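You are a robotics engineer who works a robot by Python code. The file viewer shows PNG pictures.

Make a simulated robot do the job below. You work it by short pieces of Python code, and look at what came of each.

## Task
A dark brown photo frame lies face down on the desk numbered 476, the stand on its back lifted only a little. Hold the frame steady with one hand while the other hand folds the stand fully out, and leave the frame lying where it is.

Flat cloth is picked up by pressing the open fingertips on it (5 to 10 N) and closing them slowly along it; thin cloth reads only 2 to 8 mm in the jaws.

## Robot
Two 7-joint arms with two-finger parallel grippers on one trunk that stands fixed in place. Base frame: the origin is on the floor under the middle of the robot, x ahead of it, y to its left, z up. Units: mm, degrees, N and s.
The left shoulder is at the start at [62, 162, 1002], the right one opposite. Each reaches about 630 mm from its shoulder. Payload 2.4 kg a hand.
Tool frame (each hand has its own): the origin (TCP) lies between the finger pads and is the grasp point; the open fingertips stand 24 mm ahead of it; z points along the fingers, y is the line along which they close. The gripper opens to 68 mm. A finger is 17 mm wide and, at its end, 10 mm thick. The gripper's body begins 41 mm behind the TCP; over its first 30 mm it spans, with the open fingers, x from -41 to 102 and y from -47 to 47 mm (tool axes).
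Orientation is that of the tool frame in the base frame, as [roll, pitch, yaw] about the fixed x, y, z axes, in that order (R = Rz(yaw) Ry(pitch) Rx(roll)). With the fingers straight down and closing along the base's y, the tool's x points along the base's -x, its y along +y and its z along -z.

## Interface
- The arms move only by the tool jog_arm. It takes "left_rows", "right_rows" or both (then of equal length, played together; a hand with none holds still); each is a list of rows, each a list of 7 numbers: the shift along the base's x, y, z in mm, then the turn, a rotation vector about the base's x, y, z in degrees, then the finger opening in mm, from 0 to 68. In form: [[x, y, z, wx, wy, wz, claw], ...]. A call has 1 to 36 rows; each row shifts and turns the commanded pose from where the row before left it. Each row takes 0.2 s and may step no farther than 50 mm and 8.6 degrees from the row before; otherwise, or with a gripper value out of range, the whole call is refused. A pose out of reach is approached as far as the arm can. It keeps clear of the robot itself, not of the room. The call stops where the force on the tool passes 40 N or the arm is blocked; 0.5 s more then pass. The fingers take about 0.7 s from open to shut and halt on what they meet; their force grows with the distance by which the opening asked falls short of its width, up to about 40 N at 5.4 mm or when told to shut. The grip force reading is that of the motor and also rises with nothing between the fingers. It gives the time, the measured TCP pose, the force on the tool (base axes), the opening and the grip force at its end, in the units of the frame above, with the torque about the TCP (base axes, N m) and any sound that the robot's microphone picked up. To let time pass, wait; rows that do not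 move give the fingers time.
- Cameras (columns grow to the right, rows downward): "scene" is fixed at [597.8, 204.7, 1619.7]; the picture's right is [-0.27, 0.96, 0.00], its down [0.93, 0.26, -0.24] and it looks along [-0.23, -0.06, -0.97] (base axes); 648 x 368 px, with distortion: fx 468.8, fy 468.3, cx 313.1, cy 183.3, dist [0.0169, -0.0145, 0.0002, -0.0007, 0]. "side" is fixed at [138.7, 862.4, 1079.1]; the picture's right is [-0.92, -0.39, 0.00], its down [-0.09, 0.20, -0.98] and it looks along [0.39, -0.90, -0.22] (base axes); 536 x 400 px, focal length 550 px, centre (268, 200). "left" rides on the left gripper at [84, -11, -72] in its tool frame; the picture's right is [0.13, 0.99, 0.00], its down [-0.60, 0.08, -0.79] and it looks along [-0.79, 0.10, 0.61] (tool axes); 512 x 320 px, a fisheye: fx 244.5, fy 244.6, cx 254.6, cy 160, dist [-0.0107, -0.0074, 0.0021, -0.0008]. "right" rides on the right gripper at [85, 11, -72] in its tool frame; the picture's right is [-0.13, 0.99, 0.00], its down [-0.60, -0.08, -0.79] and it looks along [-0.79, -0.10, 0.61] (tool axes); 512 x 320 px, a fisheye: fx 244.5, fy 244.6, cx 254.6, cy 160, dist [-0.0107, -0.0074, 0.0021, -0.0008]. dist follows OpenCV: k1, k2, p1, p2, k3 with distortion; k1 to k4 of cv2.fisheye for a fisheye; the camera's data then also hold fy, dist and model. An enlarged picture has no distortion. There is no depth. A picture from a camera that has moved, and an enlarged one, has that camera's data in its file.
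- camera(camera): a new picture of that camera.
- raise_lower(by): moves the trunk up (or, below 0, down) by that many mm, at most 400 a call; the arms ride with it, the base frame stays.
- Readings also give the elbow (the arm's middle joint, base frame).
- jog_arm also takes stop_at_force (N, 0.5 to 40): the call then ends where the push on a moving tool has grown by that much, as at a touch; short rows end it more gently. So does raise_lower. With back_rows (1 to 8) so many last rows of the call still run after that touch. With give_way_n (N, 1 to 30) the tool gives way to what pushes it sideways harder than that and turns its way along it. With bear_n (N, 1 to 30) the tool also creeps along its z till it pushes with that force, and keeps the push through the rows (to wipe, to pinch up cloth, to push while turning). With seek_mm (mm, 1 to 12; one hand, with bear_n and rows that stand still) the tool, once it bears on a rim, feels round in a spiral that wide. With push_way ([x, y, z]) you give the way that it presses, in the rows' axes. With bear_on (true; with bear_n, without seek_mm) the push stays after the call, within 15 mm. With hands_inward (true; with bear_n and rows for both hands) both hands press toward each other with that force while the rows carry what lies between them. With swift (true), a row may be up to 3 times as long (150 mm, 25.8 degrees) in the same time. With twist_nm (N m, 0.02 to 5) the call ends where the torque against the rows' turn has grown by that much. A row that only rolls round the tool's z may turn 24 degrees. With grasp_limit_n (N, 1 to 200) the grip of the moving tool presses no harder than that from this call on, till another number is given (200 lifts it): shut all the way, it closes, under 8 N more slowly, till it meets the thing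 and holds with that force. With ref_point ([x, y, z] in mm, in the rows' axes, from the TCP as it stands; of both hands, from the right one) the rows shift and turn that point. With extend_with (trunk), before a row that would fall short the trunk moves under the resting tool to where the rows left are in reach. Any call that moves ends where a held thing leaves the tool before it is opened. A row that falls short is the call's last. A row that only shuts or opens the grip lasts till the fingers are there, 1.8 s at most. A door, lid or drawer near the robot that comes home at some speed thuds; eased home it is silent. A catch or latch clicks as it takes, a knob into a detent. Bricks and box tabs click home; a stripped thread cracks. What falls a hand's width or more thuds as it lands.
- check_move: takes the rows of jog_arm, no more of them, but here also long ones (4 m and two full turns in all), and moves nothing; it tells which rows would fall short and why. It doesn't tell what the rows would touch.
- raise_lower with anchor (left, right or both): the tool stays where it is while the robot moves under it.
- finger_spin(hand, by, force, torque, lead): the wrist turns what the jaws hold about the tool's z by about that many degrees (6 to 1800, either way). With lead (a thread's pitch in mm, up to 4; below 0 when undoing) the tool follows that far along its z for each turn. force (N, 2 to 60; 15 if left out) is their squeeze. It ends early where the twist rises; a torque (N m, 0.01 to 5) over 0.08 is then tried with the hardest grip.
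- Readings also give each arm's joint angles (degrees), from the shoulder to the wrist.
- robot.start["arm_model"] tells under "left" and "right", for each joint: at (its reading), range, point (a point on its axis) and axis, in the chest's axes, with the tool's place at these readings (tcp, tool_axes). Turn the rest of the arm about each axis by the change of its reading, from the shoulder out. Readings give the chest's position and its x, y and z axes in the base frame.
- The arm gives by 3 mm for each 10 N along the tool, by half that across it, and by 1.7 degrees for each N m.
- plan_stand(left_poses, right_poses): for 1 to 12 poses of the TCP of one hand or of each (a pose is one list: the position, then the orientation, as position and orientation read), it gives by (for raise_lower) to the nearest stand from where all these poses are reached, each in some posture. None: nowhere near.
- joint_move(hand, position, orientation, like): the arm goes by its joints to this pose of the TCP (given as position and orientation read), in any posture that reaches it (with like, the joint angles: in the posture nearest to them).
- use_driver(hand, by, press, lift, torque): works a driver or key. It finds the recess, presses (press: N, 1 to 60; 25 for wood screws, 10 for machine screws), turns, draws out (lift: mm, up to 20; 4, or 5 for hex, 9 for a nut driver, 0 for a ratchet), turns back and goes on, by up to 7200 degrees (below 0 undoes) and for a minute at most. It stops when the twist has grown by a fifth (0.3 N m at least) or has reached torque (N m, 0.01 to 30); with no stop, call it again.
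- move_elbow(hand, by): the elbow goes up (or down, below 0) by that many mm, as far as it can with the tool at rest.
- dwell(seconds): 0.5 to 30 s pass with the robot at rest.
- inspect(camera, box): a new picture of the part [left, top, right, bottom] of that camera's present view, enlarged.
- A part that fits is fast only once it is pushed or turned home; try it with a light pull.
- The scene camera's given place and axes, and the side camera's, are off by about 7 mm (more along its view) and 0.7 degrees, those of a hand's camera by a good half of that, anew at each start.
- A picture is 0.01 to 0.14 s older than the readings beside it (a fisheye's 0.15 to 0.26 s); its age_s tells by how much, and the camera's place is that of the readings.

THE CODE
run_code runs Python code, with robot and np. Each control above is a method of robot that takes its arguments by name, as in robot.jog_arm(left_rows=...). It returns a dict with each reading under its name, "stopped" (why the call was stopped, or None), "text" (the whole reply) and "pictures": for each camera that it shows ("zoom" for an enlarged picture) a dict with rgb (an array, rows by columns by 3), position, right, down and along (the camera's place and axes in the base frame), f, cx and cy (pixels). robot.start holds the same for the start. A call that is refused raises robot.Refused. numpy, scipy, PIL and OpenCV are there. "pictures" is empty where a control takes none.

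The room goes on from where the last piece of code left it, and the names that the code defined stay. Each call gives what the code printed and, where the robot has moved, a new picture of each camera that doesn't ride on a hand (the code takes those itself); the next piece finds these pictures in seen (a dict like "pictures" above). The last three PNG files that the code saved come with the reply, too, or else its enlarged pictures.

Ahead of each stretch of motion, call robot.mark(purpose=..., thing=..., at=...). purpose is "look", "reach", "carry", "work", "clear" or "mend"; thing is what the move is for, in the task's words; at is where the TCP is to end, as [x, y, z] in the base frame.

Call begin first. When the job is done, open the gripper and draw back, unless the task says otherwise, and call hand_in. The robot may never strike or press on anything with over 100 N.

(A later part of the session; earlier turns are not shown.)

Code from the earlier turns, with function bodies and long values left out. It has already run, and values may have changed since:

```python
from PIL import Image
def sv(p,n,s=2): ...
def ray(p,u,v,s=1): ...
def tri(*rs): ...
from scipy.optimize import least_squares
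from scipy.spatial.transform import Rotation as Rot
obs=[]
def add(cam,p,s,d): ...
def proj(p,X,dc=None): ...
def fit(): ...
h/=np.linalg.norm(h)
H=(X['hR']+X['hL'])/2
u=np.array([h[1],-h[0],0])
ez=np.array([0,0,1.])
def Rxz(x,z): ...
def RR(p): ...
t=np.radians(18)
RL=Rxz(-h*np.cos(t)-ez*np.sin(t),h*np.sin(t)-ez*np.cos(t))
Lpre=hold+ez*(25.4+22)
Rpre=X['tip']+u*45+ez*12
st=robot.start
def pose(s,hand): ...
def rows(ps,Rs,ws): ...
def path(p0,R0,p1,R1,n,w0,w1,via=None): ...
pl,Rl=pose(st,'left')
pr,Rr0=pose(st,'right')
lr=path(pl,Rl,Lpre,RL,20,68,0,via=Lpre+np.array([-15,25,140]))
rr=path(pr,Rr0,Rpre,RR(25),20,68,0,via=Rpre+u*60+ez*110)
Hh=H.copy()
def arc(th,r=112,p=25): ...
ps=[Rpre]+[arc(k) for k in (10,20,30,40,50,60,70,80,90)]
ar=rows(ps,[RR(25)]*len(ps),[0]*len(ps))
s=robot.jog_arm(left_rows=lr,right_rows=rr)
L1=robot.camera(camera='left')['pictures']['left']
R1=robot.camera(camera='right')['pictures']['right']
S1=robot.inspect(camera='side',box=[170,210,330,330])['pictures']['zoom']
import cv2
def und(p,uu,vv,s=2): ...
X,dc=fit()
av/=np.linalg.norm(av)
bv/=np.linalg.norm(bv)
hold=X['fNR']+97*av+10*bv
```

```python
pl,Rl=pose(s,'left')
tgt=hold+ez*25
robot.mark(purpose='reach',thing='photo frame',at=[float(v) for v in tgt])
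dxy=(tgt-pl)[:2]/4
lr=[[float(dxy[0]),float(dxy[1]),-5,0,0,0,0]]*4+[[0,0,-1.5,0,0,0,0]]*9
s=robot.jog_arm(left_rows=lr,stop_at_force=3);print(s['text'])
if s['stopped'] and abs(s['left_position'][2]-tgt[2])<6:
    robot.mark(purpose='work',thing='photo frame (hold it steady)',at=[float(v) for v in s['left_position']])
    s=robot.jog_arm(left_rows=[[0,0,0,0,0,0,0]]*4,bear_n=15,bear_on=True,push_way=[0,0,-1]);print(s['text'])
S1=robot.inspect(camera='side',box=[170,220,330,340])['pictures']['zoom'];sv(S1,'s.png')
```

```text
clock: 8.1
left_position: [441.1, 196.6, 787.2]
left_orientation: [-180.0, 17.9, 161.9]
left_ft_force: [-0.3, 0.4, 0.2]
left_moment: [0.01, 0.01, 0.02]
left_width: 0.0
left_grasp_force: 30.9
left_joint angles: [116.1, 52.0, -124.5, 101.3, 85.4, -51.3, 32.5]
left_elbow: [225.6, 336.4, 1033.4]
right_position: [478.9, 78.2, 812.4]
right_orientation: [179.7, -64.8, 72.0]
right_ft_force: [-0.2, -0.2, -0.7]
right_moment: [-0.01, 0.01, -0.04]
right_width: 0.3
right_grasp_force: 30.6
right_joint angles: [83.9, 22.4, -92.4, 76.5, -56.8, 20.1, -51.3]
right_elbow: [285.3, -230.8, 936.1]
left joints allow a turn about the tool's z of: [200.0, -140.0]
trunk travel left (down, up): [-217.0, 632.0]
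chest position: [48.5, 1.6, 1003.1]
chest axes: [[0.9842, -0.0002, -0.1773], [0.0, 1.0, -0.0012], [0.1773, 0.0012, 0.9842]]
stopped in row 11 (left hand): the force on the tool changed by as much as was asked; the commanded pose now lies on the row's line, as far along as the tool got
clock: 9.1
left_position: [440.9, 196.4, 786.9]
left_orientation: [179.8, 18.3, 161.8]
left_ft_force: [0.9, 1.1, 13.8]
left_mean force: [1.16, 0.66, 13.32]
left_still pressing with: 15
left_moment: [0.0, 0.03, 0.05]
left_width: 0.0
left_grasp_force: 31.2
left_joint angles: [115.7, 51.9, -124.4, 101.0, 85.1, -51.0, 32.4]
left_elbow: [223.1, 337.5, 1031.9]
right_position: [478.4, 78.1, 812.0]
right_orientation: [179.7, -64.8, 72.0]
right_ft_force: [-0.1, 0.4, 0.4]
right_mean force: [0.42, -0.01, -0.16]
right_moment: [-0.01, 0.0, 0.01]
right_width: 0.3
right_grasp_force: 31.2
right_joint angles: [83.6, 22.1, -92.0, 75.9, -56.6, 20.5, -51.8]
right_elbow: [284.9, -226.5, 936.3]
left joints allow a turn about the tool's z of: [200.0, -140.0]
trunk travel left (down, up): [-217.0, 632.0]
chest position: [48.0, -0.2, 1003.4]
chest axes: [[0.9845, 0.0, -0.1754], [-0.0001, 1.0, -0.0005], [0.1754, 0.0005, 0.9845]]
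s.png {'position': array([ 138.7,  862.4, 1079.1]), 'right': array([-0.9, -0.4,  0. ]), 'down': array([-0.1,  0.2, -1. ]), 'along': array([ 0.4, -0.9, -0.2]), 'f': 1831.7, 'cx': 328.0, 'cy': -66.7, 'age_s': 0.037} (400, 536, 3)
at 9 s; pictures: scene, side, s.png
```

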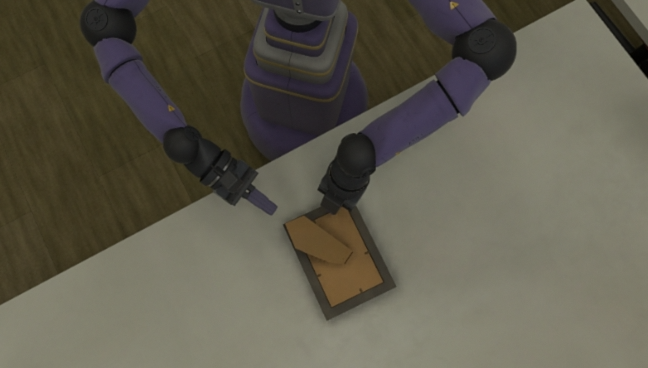

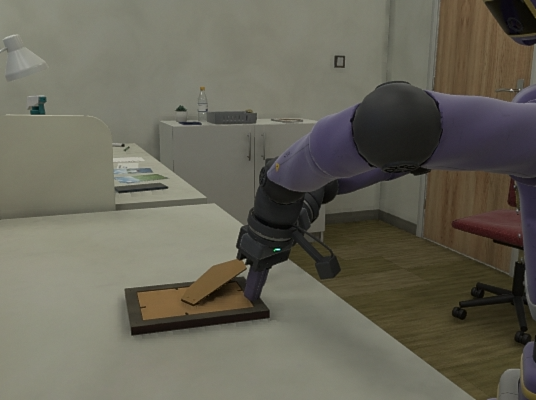

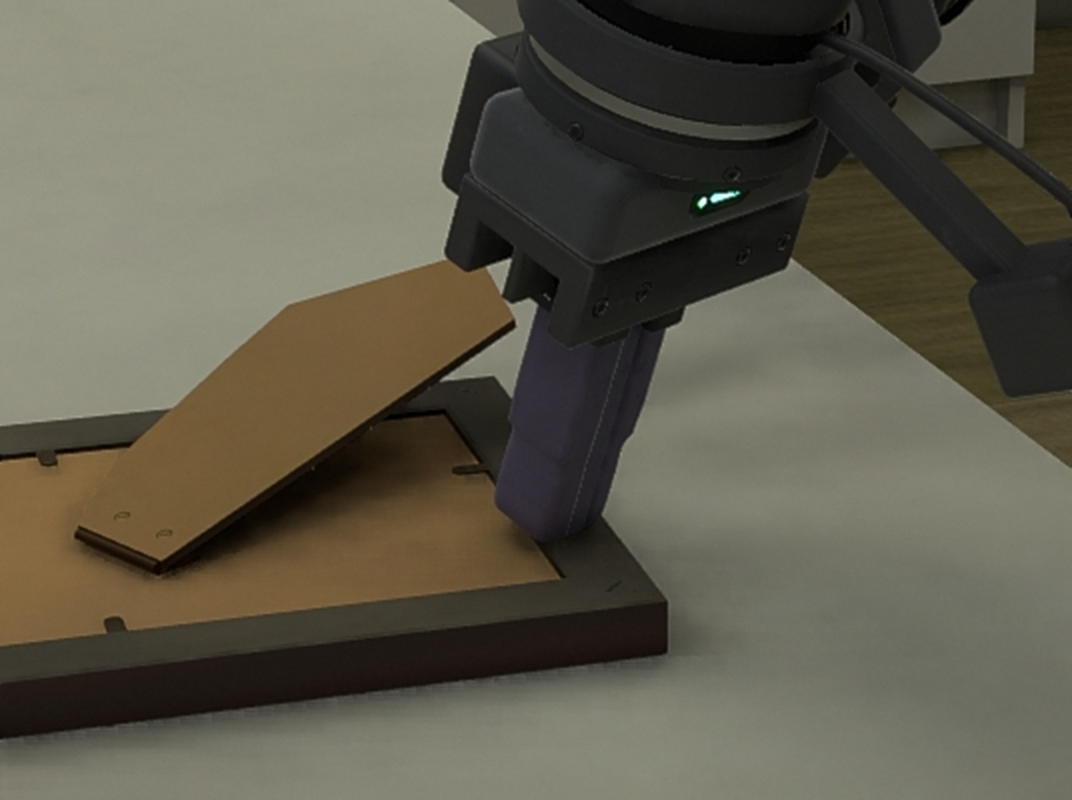

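```python
h=X['hR']-X['hL'];h[2]=0;h/=np.linalg.norm(h);u=np.array([h[1],-h[0],0])
Hh=(X['hR']+X['hL'])/2;Hh[2]=762.5
def loc(p): d=p-Hh;return np.array([d@u,d@h,d[2]])
def corner(s):
    p,R=pose(s,'right');return p+R.apply([8.5,0,24])
def W(a,b,c): return Hh+u*a+h*b+ez*c
print(loc(X['tip']),loc(corner(s)))
h0=loc(X['tip'])[1]
c0=corner(s);c1=W(109,h0,19.7);via=W(146,h0,18)
pr,Rr0=pose(s,'right')
rr=path(c0,Rr0,c1,Rr0,10,0,0,via=via)
robot.mark(purpose='reach',thing="the frame's stand",at=[float(v) for v in pr+c1-c0])
s=robot.jog_arm(right_rows=rr,stop_at_force=4);print(s['text']);print(loc(corner(s)))
L2=robot.inspect(camera='left',box=[80,90,260,210])['pictures']['zoom'];sv(L2,'l.png')
R2=robot.camera(camera='right')['pictures']['right'];sv(R2,'r.png')
```

```text
[125.   15.4  34.3] [148.7   9.4  47. ]
clock: 11.7
left_position: [440.9, 196.4, 786.9]
left_orientation: [179.9, 18.2, 161.9]
left_ft_force: [0.9, 0.9, 15.6]
left_still pressing with: 15
left_moment: [0.02, -0.01, 0.0]
left_width: 0.0
left_grasp_force: 30.6
left_joint angles: [115.7, 51.9, -124.3, 101.0, 85.1, -51.0, 32.5]
left_elbow: [223.1, 337.5, 1031.9]
right_position: [498.3, 114.0, 784.9]
right_orientation: [179.7, -64.8, 72.0]
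right_ft_force: [-0.1, 0.4, 0.1]
right_moment: [0.01, 0.0, -0.01]
right_width: 0.3
right_grasp_force: 30.6
right_joint angles: [77.1, 8.7, -85.0, 55.8, -54.5, 26.2, -63.0]
right_elbow: [286.4, -177.0, 909.3]
right joints allow a turn about the tool's z of: [300.0, -110.0]
trunk travel left (down, up): [-217.0, 632.0]
chest position: [48.1, 0.1, 1003.4]
chest axes: [[0.9845, -0.0002, -0.1756], [0.0, 1.0, -0.0009], [0.1756, 0.0009, 0.9845]]
[108.3  17.   19.9]
l.png {'position': array([340.5, 216.3, 830.1]), 'right': array([ 0.2,  1. , -0. ]), 'down': array([ 0.3, -0. ,  0.9]), 'along': array([ 0.9, -0.2, -0.3]), 'f': 548.1, 'cx': 499.3, 'cy': 285.8, 'age_s': 0.235} (512, 512, 3)
r.png {'position': array([497.9,  84.1, 892.1]), 'right': array([ 0.9, -0.4, -0.1]), 'down': array([-0.4, -0.9, -0.2]), 'along': array([-0. ,  0.2, -1. ]), 'f': 244.5, 'cx': 254.6, 'cy': 160.0, 'fy': 244.6, 'dist': array([-0., -0.,  0., -0.]), 'model': 'fisheye', 'age_s': 0.181} (320, 512, 3)
at 12 s; pictures: scene, side, l.png, r.png
```

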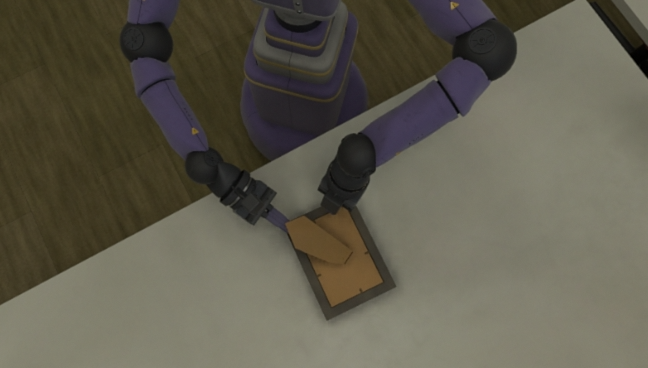

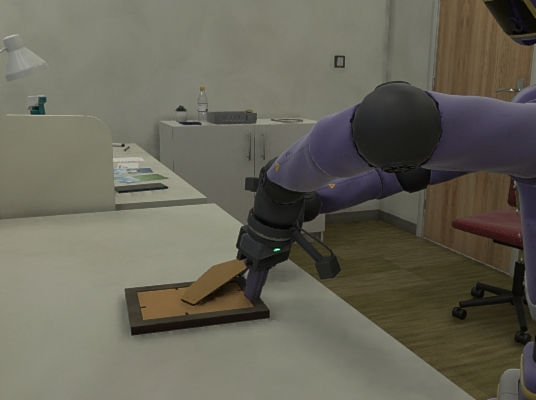

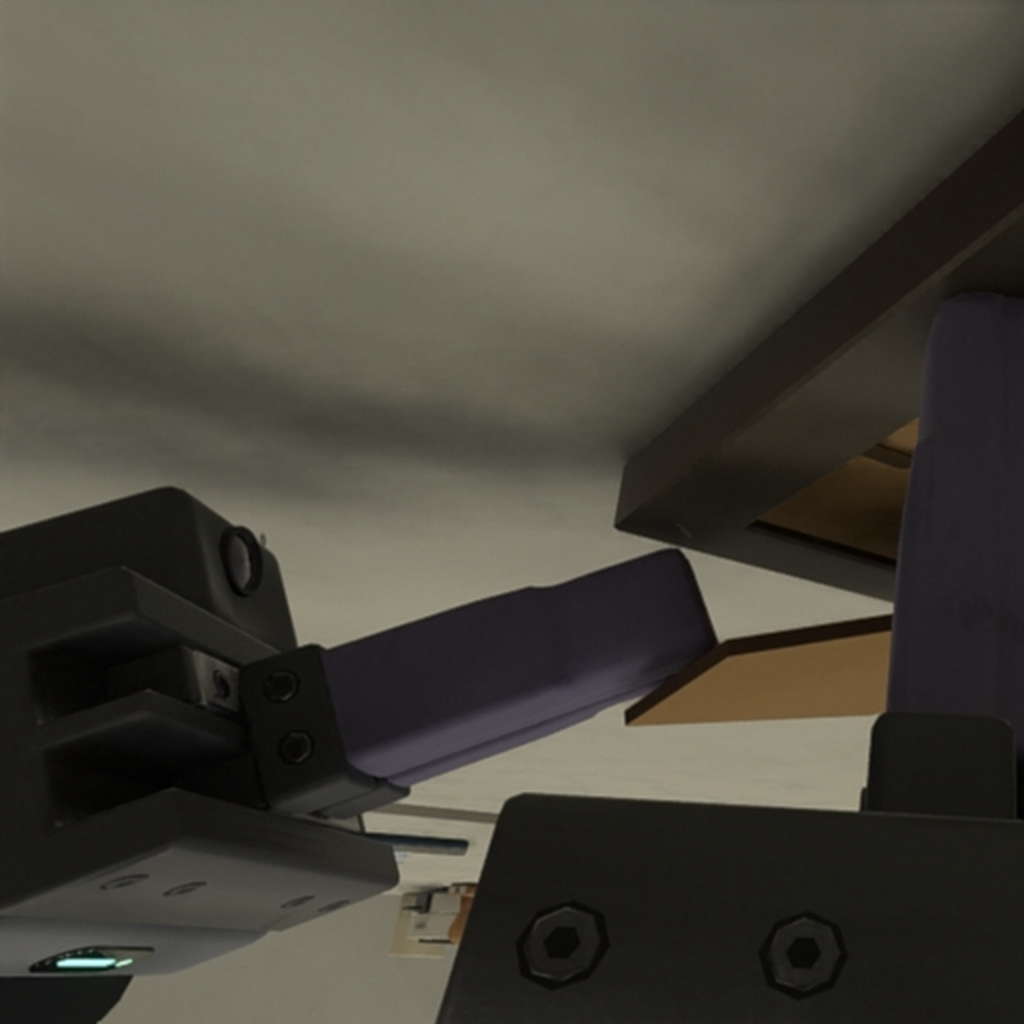

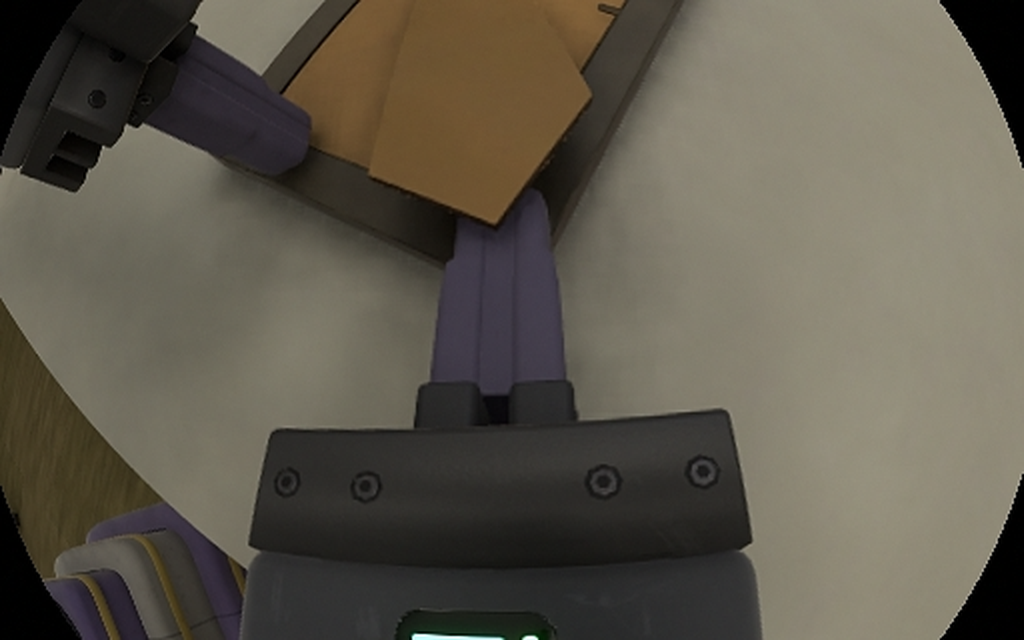

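```python
def arcrows(ph0,ph1,step,r=110):
    n=int(round((ph1-ph0)/step));ph=np.radians(np.linspace(ph0,ph1,n+1))
    ps=[W(r*np.cos(k),0,r*np.sin(k)) for k in ph]
    return [[*map(float,ps[i+1]-ps[i]),0,0,0,0] for i in range(n)]
def rep(s):
    c=loc(corner(s));ph=np.arctan2(c[2],c[0]);f=np.array(s.get('right_mean force',s['right_ft_force']))
    print(s['stopped'],'| c',c,'phi %.1f r %.1f'%(np.degrees(ph),np.hypot(c[0],c[2])),'Ft %.2f Fr %.2f Fh %.2f'%(f@(-u*np.sin(ph)+ez*np.cos(ph)),f@(u*np.cos(ph)+ez*np.sin(ph)),f@h),'L',s['left_ft_force'],s['left_position'])
    return np.degrees(ph)
ph=rep(s)
rr=arcrows(ph,24,1.4)
robot.mark(purpose='work',thing="the frame's stand (fold it out)",at=[float(v) for v in np.array(s['right_position'])+np.sum(rr,0)[:3]])
s=robot.jog_arm(right_rows=rr,stop_at_force=6);print(s['text']);ph=rep(s)
S1=robot.inspect(camera='side',box=[115,210,290,340])['pictures']['zoom'];sv(S1,'s.png')
R2=robot.camera(camera='right')['pictures']['right'];sv(R2,'r.png')
```

```text
None | c [108.3  17.   19.9] phi 10.4 r 110.1 Ft 0.16 Fr -0.32 Fh -0.22 L [0.9, 0.9, 15.6] [440.9, 196.4, 786.9]
clock: 14.0
left_position: [440.9, 196.4, 786.9]
left_orientation: [179.8, 18.2, 161.9]
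left_ft_force: [-0.2, 0.2, 14.4]
left_still pressing with: 15
left_moment: [0.0, 0.0, 0.01]
left_width: 0.0
left_grasp_force: 31.4
left_joint angles: [115.7, 51.9, -124.3, 101.0, 85.1, -51.0, 32.4]
left_elbow: [223.1, 337.5, 1031.9]
right_position: [498.1, 121.4, 809.4]
right_orientation: [179.5, -64.8, 72.1]
right_ft_force: [0.7, 0.6, 0.4]
right_moment: [0.05, 0.01, 0.0]
right_width: 0.3
right_grasp_force: 31.4
right_joint angles: [81.8, 8.9, -87.8, 58.7, -55.5, 25.1, -56.3]
right_elbow: [292.3, -173.4, 930.6]
right joints allow a turn about the tool's z of: [300.0, -120.0]
trunk travel left (down, up): [-217.0, 632.0]
chest position: [48.1, 0.1, 1003.4]
chest axes: [[0.9845, -0.0002, -0.1756], [0.0, 1.0, -0.0009], [0.1756, 0.0008, 0.9845]]
None | c [101.4  14.6  44.4] phi 23.6 r 110.7 Ft 0.68 Fr -0.56 Fh 0.48 L [-0.2, 0.2, 14.4] [440.9, 196.4, 786.9]
s.png {'position': array([ 138.7,  862.4, 1079.1]), 'right': array([-0.9, -0.4,  0. ]), 'down': array([-0.1,  0.2, -1. ]), 'along': array([ 0.4, -0.9, -0.2]), 'f': 1683.0, 'cx': 468.6, 'cy': -29.7, 'age_s': 0.024} (400, 536, 3)
r.png {'position': array([498.7,  90.5, 918.1]), 'right': array([ 0.9, -0.4, -0.1]), 'down': array([-0.4, -0.9, -0.2]), 'along': array([-0. ,  0.2, -1. ]), 'f': 244.5, 'cx': 254.6, 'cy': 160.0, 'fy': 244.6, 'dist': array([-0., -0.,  0., -0.]), 'model': 'fisheye', 'age_s': 0.172} (320, 512, 3)
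at 14 s; pictures: scene, side, s.png, r.png
```

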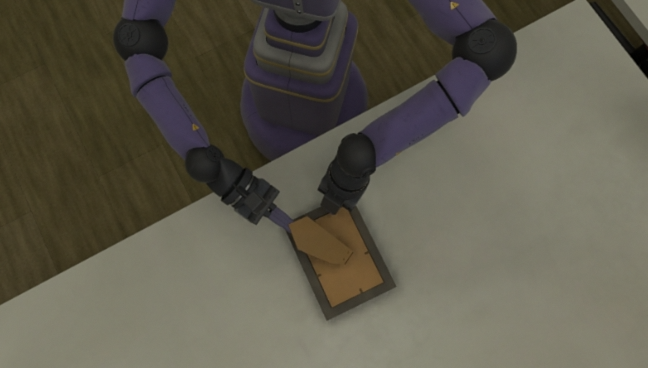

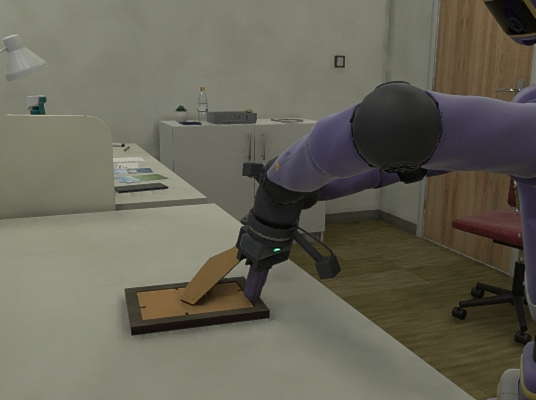

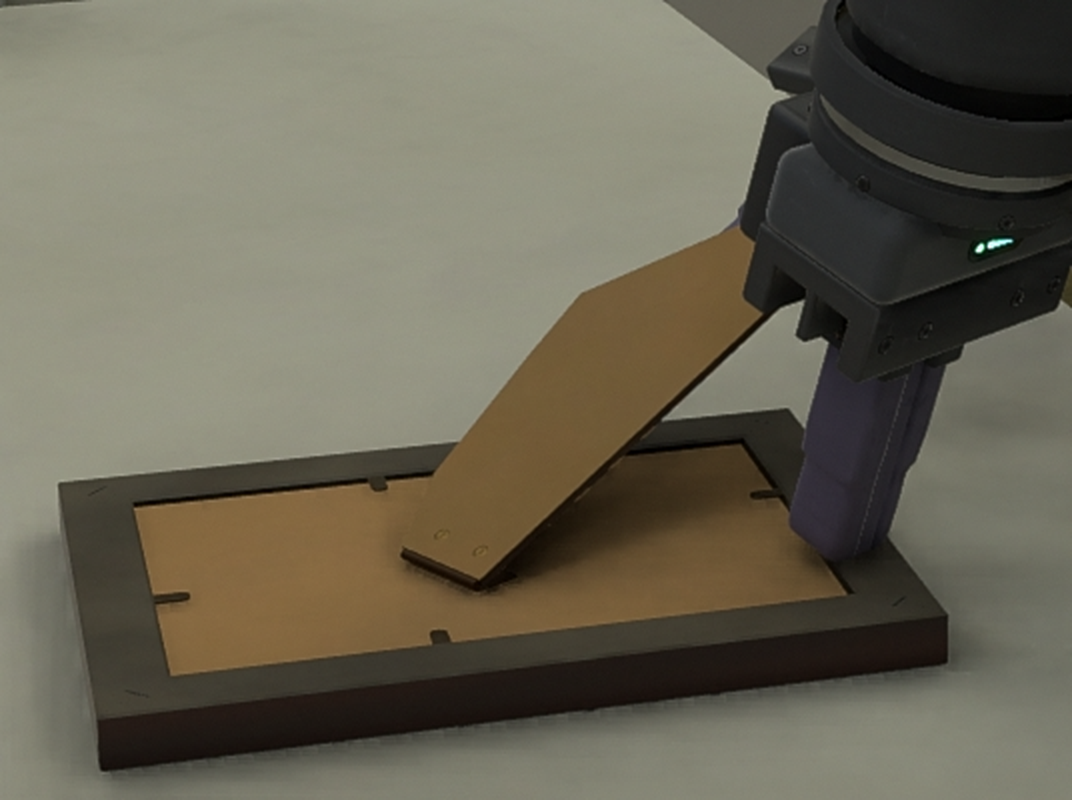

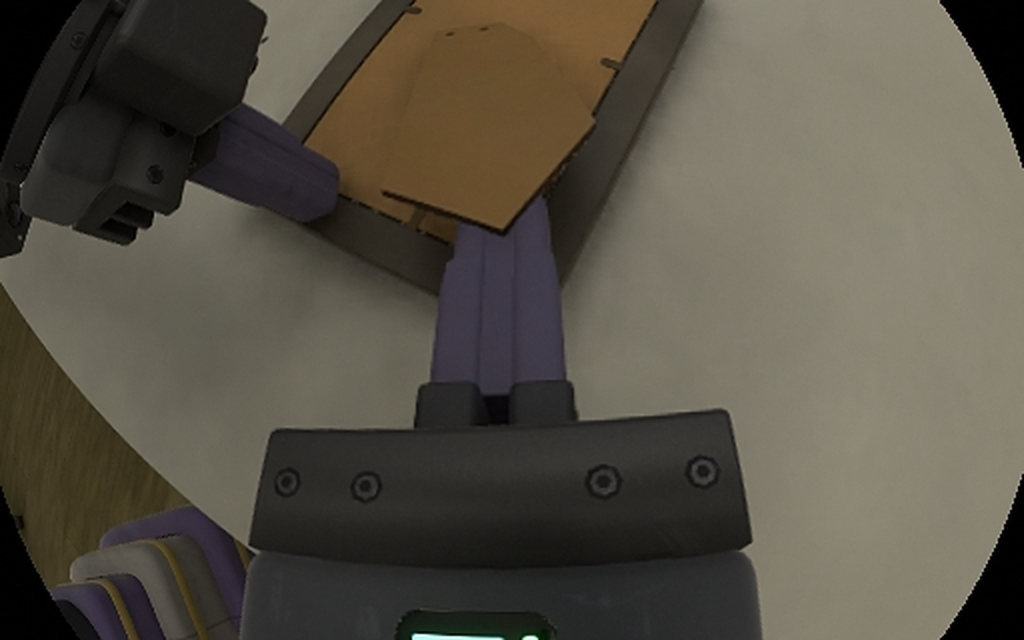

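```python
rr=arcrows(24,60,1.0)
robot.mark(purpose='work',thing="the frame's stand (fold it out)",at=[float(v) for v in np.array(s['right_position'])+np.sum(rr,0)[:3]])
s=robot.jog_arm(right_rows=rr,stop_at_force=3.5);print(s['text']);ph=rep(s)
S1=robot.inspect(camera='side',box=[115,210,290,340])['pictures']['zoom'];sv(S1,'s.png')
R2=robot.camera(camera='right')['pictures']['right'];sv(R2,'r.png')
```

```text
clock: 18.1
left_position: [441.1, 196.5, 786.9]
left_orientation: [179.8, 18.3, 161.9]
left_ft_force: [0.8, -0.5, 15.3]
left_still pressing with: 15
left_moment: [0.0, -0.05, 0.02]
left_width: 0.0
left_grasp_force: 31.3
left_joint angles: [115.7, 52.0, -124.3, 101.0, 85.0, -51.0, 32.5]
left_elbow: [223.1, 337.5, 1031.9]
right_position: [504.4, 137.4, 837.9]
right_orientation: [179.5, -64.8, 72.1]
right_ft_force: [1.2, 0.8, -0.8]
right_moment: [-0.02, 0.01, 0.03]
right_width: 0.3
right_grasp_force: 30.8
right_joint angles: [86.1, 5.9, -88.6, 56.4, -55.7, 26.2, -52.1]
right_elbow: [296.0, -162.5, 944.6]
right joints allow a turn about the tool's z of: [290.0, -120.0]
trunk travel left (down, up): [-217.0, 633.0]
chest position: [48.3, 0.1, 1003.4]
chest axes: [[0.9844, -0.0001, -0.1757], [0.0, 1.0, -0.0009], [0.1757, 0.0009, 0.9844]]
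stopped in row 18 (right hand): the force on the tool changed by as much as was asked; the commanded pose now lies on the row's line, as far along as the tool got
stopped in row 18 (right hand): the force on the tool changed by as much as was asked; the commanded pose now lies on the row's line, as far along as the tool got | c [84.2 15.5 72.9] phi 40.9 r 111.4 Ft 0.14 Fr -1.38 Fh 0.89 L [0.8, -0.5, 15.3] [441.1, 196.5, 786.9]
s.png {'position': array([ 138.7,  862.4, 1079.1]), 'right': array([-0.9, -0.4,  0. ]), 'down': array([-0.1,  0.2, -1. ]), 'along': array([ 0.4, -0.9, -0.2]), 'f': 1683.0, 'cx': 468.6, 'cy': -29.7, 'age_s': 0.028} (400, 536, 3)
r.png {'position': array([505.6, 105.8, 943.2]), 'right': array([ 0.9, -0.4, -0.1]), 'down': array([-0.4, -0.9, -0.2]), 'along': array([-0. ,  0.2, -1. ]), 'f': 244.5, 'cx': 254.6, 'cy': 160.0, 'fy': 244.6, 'dist': array([-0., -0.,  0., -0.]), 'model': 'fisheye', 'age_s': 0.177} (320, 512, 3)
at 18 s; pictures: scene, side, s.png, r.png
```

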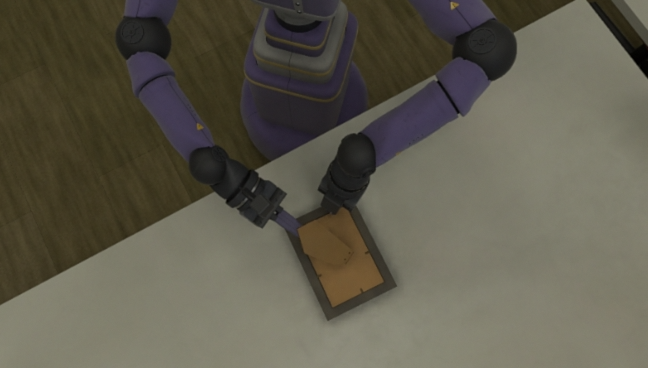

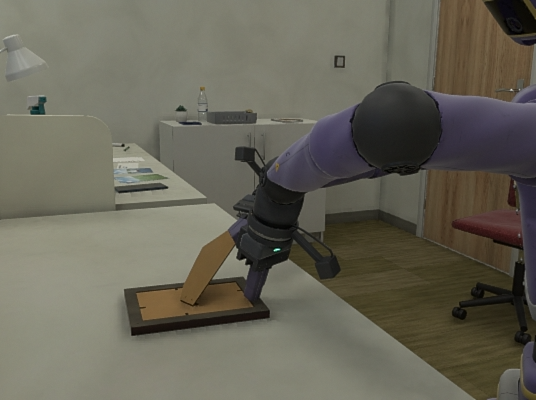

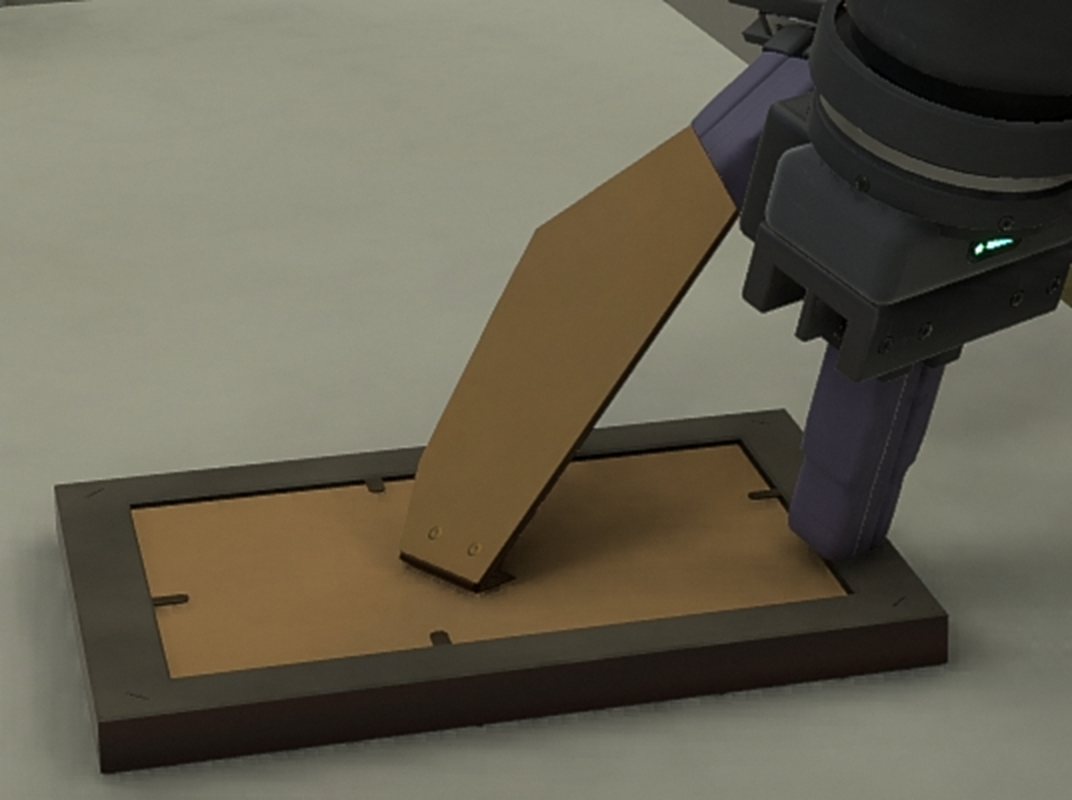

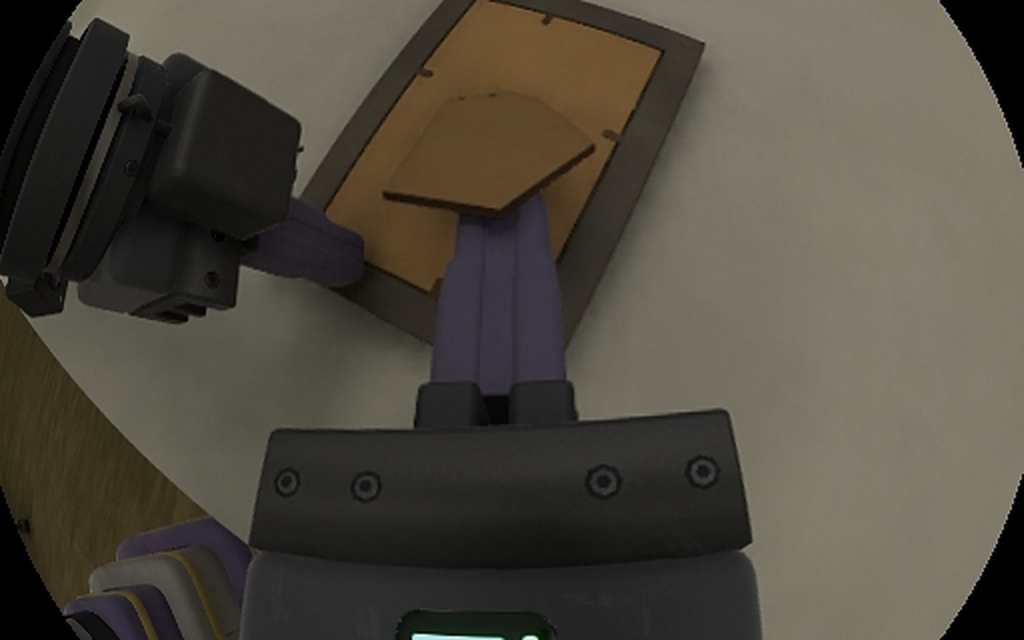

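```python
Sa=S1;Ca=robot.inspect(camera='scene',box=[270,180,410,330])['pictures']['zoom']
def stand_angle(p,k,uv,sc=2):
    l=loc(X[k]);r=np.hypot(l[0],l[2]);a0=np.arctan2(l[2],l[0])
    best=min((np.linalg.norm(proj(p,W(r*np.cos(a0+np.radians(d)),l[1],r*np.sin(a0+np.radians(d))),dc['side'])-((np.array(uv)+.5)/sc-.5)),d+13.8) for d in np.arange(0,70,.1))
    return best
print(stand_angle(Sa,'tip',(691,124)),stand_angle(Sa,'sR',(536,231)))
rr=arcrows(41,44,0.375)
robot.mark(purpose='work',thing="the frame's stand (press it against its stop)",at=[float(v) for v in np.array(s['right_position'])+np.sum(rr,0)[:3]])
s=robot.jog_arm(right_rows=rr,stop_at_force=5.5);print(s['text']);ph=rep(s)
Sb=robot.inspect(camera='side',box=[115,210,290,340])['pictures']['zoom'];sv(Sb,'s.png')
Cb=robot.inspect(camera='scene',box=[270,180,410,330])['pictures']['zoom']
Image.fromarray(np.vstack([Ca['rgb'],Cb['rgb']])).save('c.png')
```

```text
(np.float64(1.4222445384123672), np.float64(40.2)) (np.float64(2.5755364136386847), np.float64(39.6))
clock: 19.9
left_position: [442.3, 196.8, 789.1]
left_orientation: [179.6, 18.1, 161.9]
left_ft_force: [1.0, 3.7, 15.2]
left_still pressing with: 15
left_moment: [0.15, -0.02, 0.02]
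left_width: 0.0
left_grasp_force: 31.2
left_joint angles: [115.8, 51.8, -124.3, 101.0, 84.9, -51.1, 32.7]
left_elbow: [225.3, 336.8, 1031.9]
right_position: [506.5, 139.9, 840.0]
right_orientation: [179.6, -64.6, 72.0]
right_ft_force: [-1.4, -1.9, -2.8]
right_moment: [-0.1, 0.01, -0.02]
right_width: 0.3
right_grasp_force: 30.7
right_joint angles: [86.5, 4.6, -88.4, 54.7, -55.6, 26.9, -52.1]
right_elbow: [294.5, -154.5, 948.5]
right joints allow a turn about the tool's z of: [290.0, -120.0]
trunk travel left (down, up): [-217.0, 633.0]
chest position: [48.4, 1.6, 1004.6]
chest axes: [[0.9843, -0.0001, -0.1762], [-0.0001, 1.0, -0.0013], [0.1762, 0.0013, 0.9843]]
None | c [81.2 16.7 74.9] phi 42.7 r 110.4 Ft -3.58 Fr -0.25 Fh -0.73 L [1.0, 3.7, 15.2] [442.3, 196.8, 789.1]
s.png {'position': array([ 138.7,  862.4, 1079.1]), 'right': array([-0.9, -0.4,  0. ]), 'down': array([-0.1,  0.2, -1. ]), 'along': array([ 0.4, -0.9, -0.2]), 'f': 1683.0, 'cx': 468.6, 'cy': -29.7, 'age_s': 0.051} (400, 536, 3)
at 20 s; pictures: scene, side, s.png, c.png
```

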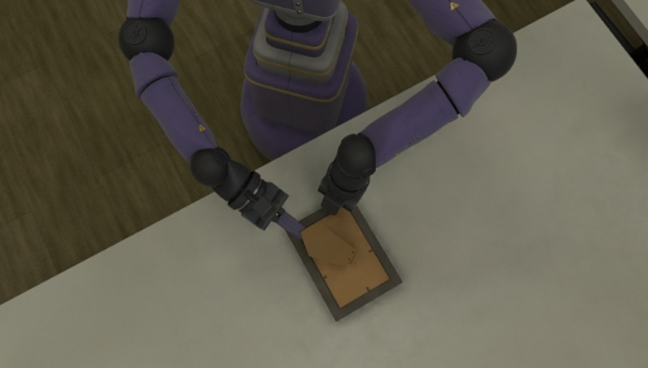

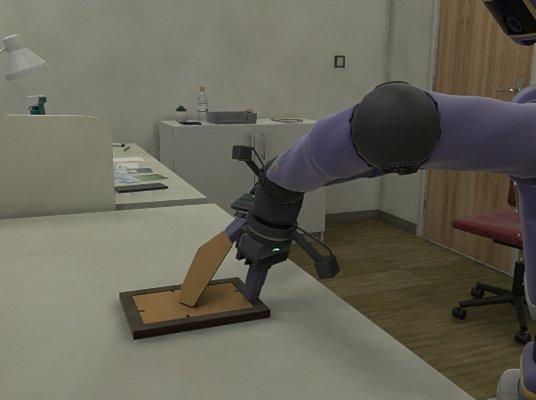

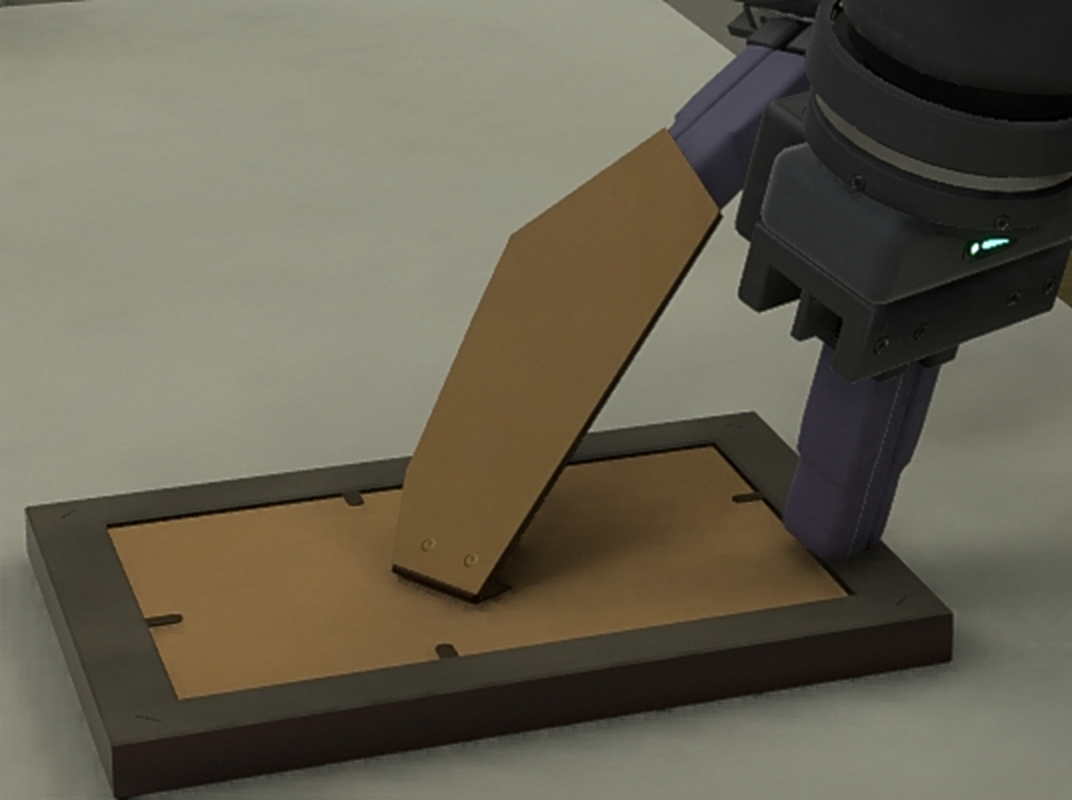

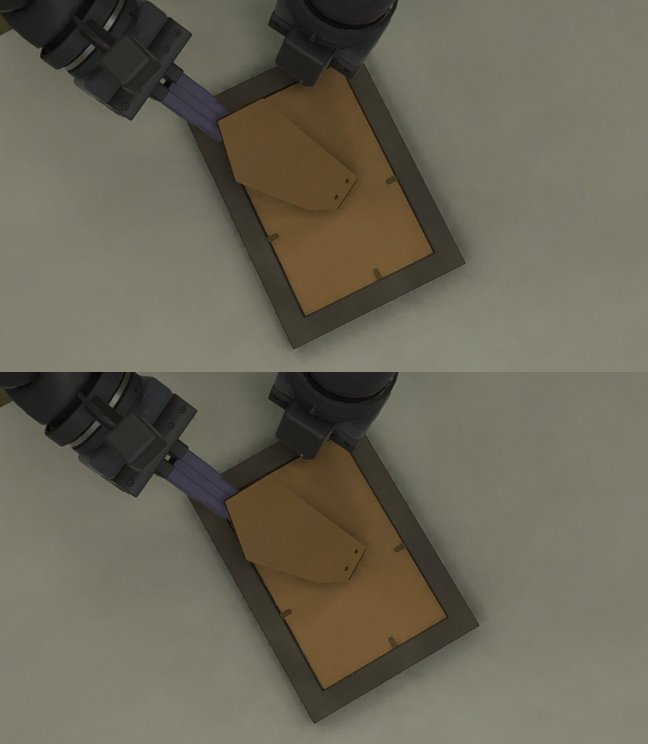

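```python
cen=np.mean([X[k] for k in('fNR','fNL','fFL','fFR')],0)
def model(k,q):
    p=X[k]
    if k[0]!='f':
        l=loc(p);r=np.hypot(l[0],l[2]);a0=np.arctan2(l[2],l[0])+np.radians(q[6]-13.8);p=W(r*np.cos(a0),l[1],r*np.sin(a0))
    return cen+q[:3]+Rot.from_rotvec(np.radians(q[3:6])).apply(p-cen)
def fitq(oo):
    def res(q):
        return np.concatenate([proj(p,model(k,q),dc[cam])-((np.array(v)+.5)/sc-.5) for cam,p,sc,d in oo for k,v in d.items()])
    o=least_squares(res,[0,0,0,0,0,0,40.]);print(np.round(o.x,2).tolist(),np.abs(o.fun).max());return o.x
qa=fitq([('side',Sa,2,{'tip':(691,124),'sR':(536,231),'sL':(735,208),'fNR':(783,409),'fNL':(948,616),'fFL':(100,723),'fFR':(55,486),'rivL':(473,549),'rivR':(433,533)}),('scene',Ca,1,{'fFL':(466,263),'fFR':(294,349),'tip':(218,122),'sR':(236,180)})])
qb=fitq([('side',Sb,2,{'tip':(666,128),'sR':(511,236),'sL':(720,211),'fNR':(753,411),'fNL':(953,614),'fFL':(113,746),'fFR':(25,508),'rivL':(471,560),'rivR':(428,544)}),('scene',Cb,1,{'fFL':(480,625-372),'fFR':(315,723-372),'tip':(225,502-372),'sR':(247,560-372)})])
```

```text
[-0.06, 0.83, -0.08, 0.15, -0.05, 0.6, 39.98] 1.6658964992370073
[-1.72, 7.48, 0.13, 0.17, -0.1, 4.62, 40.05] 0.8361490424598088
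at 20 s; pictures: none, as the robot has not moved
```

```python
pr,Rr0=pose(s,'right')
p1=pr+u*95+ez*55+np.array([-15,0,0])
rr=path(pr,Rr0,p1,Rr0,8,0,0,via=pr+u*60)
for i,w in enumerate([0,0,0,20,45,68,68,68]): rr[i][6]=w
robot.mark(purpose='clear',thing="the frame's stand",at=[float(v) for v in p1])
s=robot.jog_arm(right_rows=rr);print(s['text'])
Sc=robot.inspect(camera='side',box=[115,210,290,340])['pictures']['zoom'];sv(Sc,'s.png')
```

```text
clock: 22.0
left_position: [442.1, 196.5, 789.0]
left_orientation: [179.7, 18.3, 161.8]
left_ft_force: [1.9, 3.4, 15.1]
left_still pressing with: 15
left_moment: [0.09, -0.06, -0.01]
left_width: 0.0
left_grasp_force: 31.3
left_joint angles: [115.7, 51.8, -124.3, 100.8, 84.9, -51.1, 32.5]
left_elbow: [225.3, 336.8, 1031.9]
right_position: [461.1, 52.1, 895.8]
right_orientation: [179.7, -64.8, 71.9]
right_ft_force: [-0.4, -0.2, 0.5]
right_moment: [0.0, -0.03, 0.01]
right_width: 67.8
right_grasp_force: 0.2
right_joint angles: [100.1, 32.7, -97.7, 93.1, -60.4, 20.4, -33.4]
right_elbow: [275.9, -267.7, 998.5]
right joints allow a turn about the tool's z of: [300.0, -140.0]
trunk travel left (down, up): [-217.0, 633.0]
chest position: [47.9, 1.1, 1004.7]
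chest axes: [[0.9844, -0.0002, -0.1757], [0.0, 1.0, -0.0009], [0.1757, 0.0009, 0.9844]]
s.png {'position': array([ 138.7,  862.4, 1079.1]), 'right': array([-0.9, -0.4,  0. ]), 'down': array([-0.1,  0.2, -1. ]), 'along': array([ 0.4, -0.9, -0.2]), 'f': 1683.0, 'cx': 468.6, 'cy': -29.7, 'age_s': 0.048} (400, 536, 3)
at 22 s; pictures: scene, side, s.png
```

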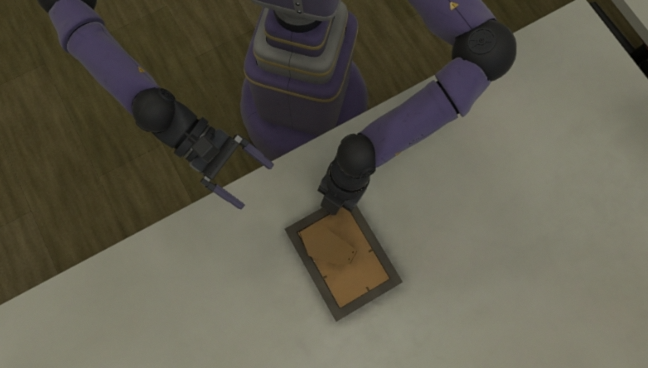

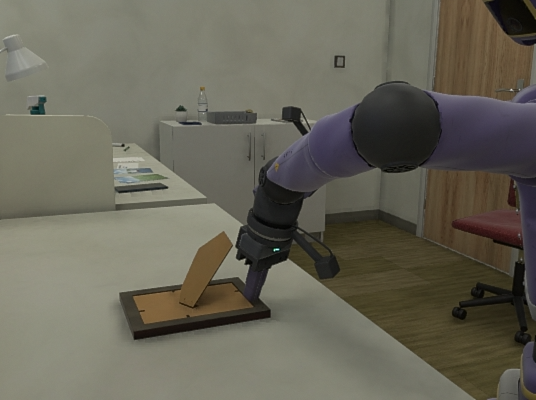

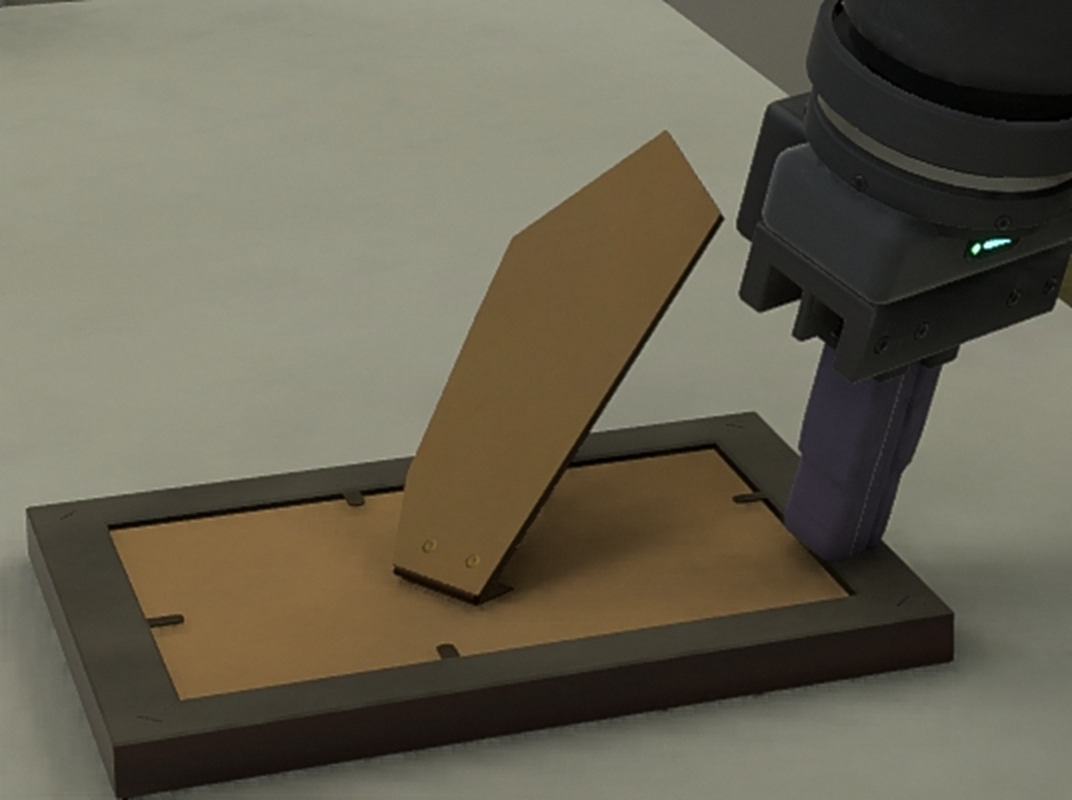

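```python
pl,Rl=pose(s,'left')
p1=pl-h*60-u*20+ez*120
lr=path(pl,Rl,p1,Rl,9,0,0,via=pl+ez*50)
for i,w in enumerate([0,0,0,20,45,68,68,68,68]): lr[i][6]=w
robot.mark(purpose='clear',thing='photo frame',at=[float(v) for v in p1])
s=robot.jog_arm(left_rows=lr);print(s['text'])
Sd=robot.inspect(camera='side',box=[115,210,290,340])['pictures']['zoom'];sv(Sd,'s.png')
Cd=robot.inspect(camera='scene',box=[270,180,410,330])['pictures']['zoom'];sv(Cd,'c.png',1)
```

```text
clock: 24.3
left_position: [389.0, 234.5, 900.5]
left_orientation: [-179.9, 18.1, 161.9]
left_ft_force: [-0.3, -0.2, 0.1]
left_moment: [0.01, 0.02, -0.02]
left_width: 67.5
left_grasp_force: 0.0
left_joint angles: [137.2, 69.5, -119.5, 114.9, 95.9, -73.5, 25.2]
left_elbow: [154.1, 376.9, 1052.1]
right_position: [461.4, 52.2, 895.6]
right_orientation: [179.8, -64.8, 71.9]
right_ft_force: [-0.3, 0.0, 0.0]
right_moment: [-0.02, -0.01, 0.02]
right_width: 67.8
right_grasp_force: 0.0
right_joint angles: [100.2, 32.8, -97.8, 93.3, -60.5, 20.3, -33.3]
right_elbow: [277.5, -268.7, 999.4]
left joints allow a turn about the tool's z of: [190.0, -150.0]
trunk travel left (down, up): [-217.0, 633.0]
chest position: [48.9, 1.4, 1004.4]
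chest axes: [[0.9842, -0.0002, -0.1769], [0.0, 1.0, -0.0012], [0.1769, 0.0012, 0.9842]]
s.png {'position': array([ 138.7,  862.4, 1079.1]), 'right': array([-0.9, -0.4,  0. ]), 'down': array([-0.1,  0.2, -1. ]), 'along': array([ 0.4, -0.9, -0.2]), 'f': 1683.0, 'cx': 468.6, 'cy': -29.7, 'age_s': 0.023} (400, 536, 3)
c.png {'position': array([ 597.8,  204.7, 1619.7]), 'right': array([-0.3,  1. ,  0. ]), 'down': array([ 0.9,  0.3, -0.2]), 'along': array([-0.2, -0.1, -1. ]), 'f': 1163.4, 'cx': 257.2, 'cy': 8.1, 'age_s': 0.029} (372, 648, 3)
at 24 s; pictures: scene, side, s.png, c.png
```

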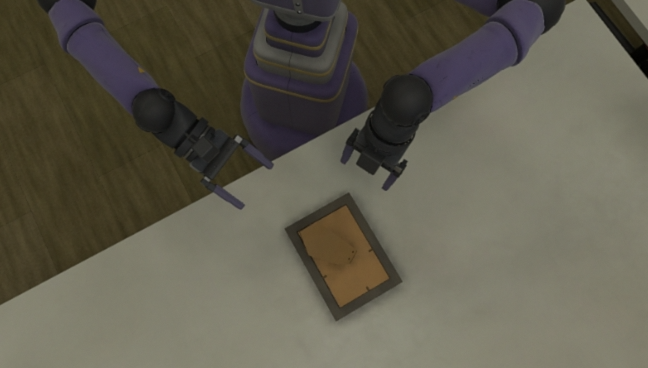

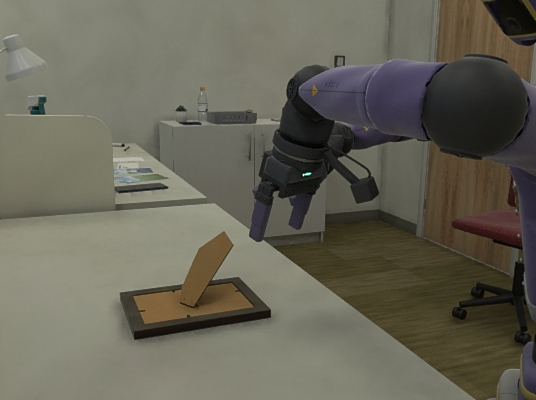

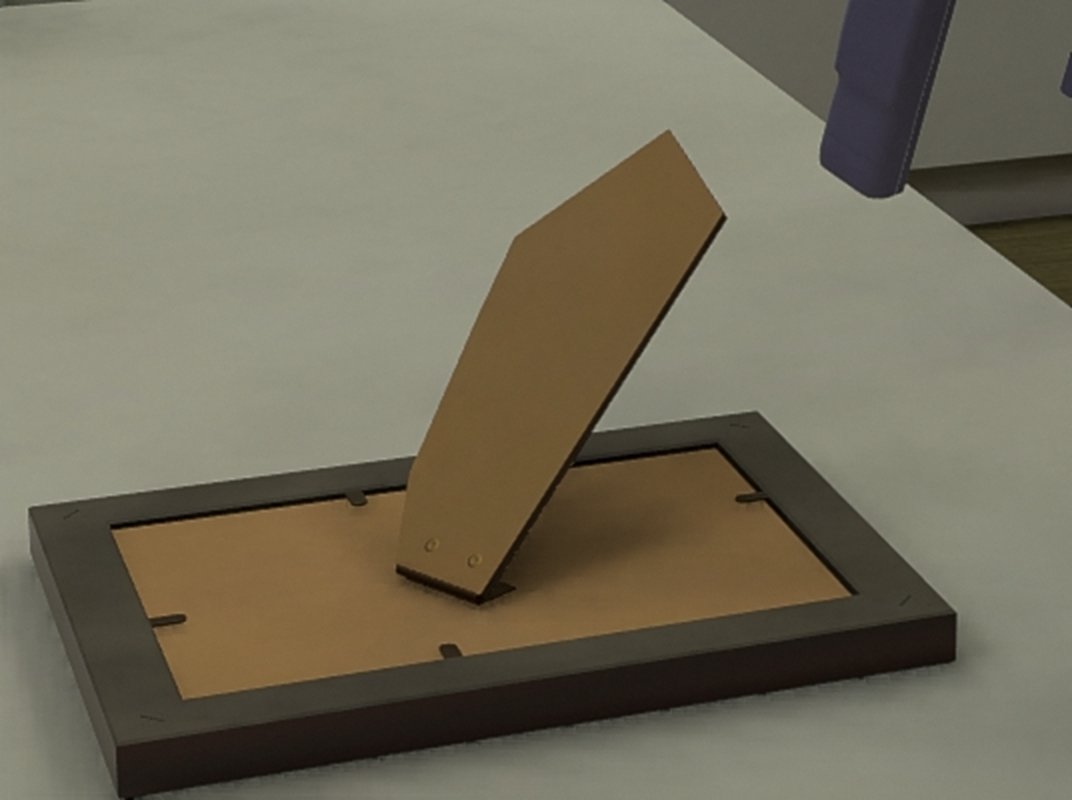

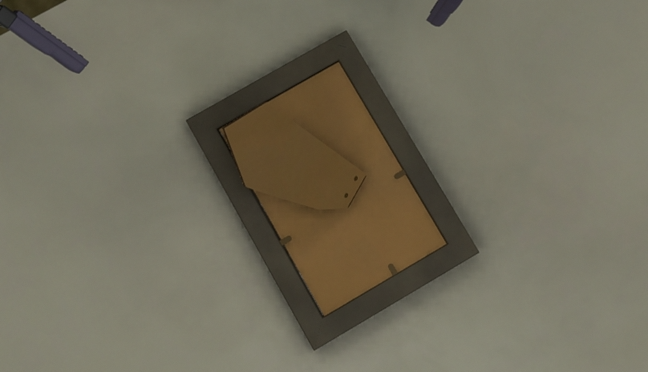

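Request:
hand_in()

```text
Handed in.
```

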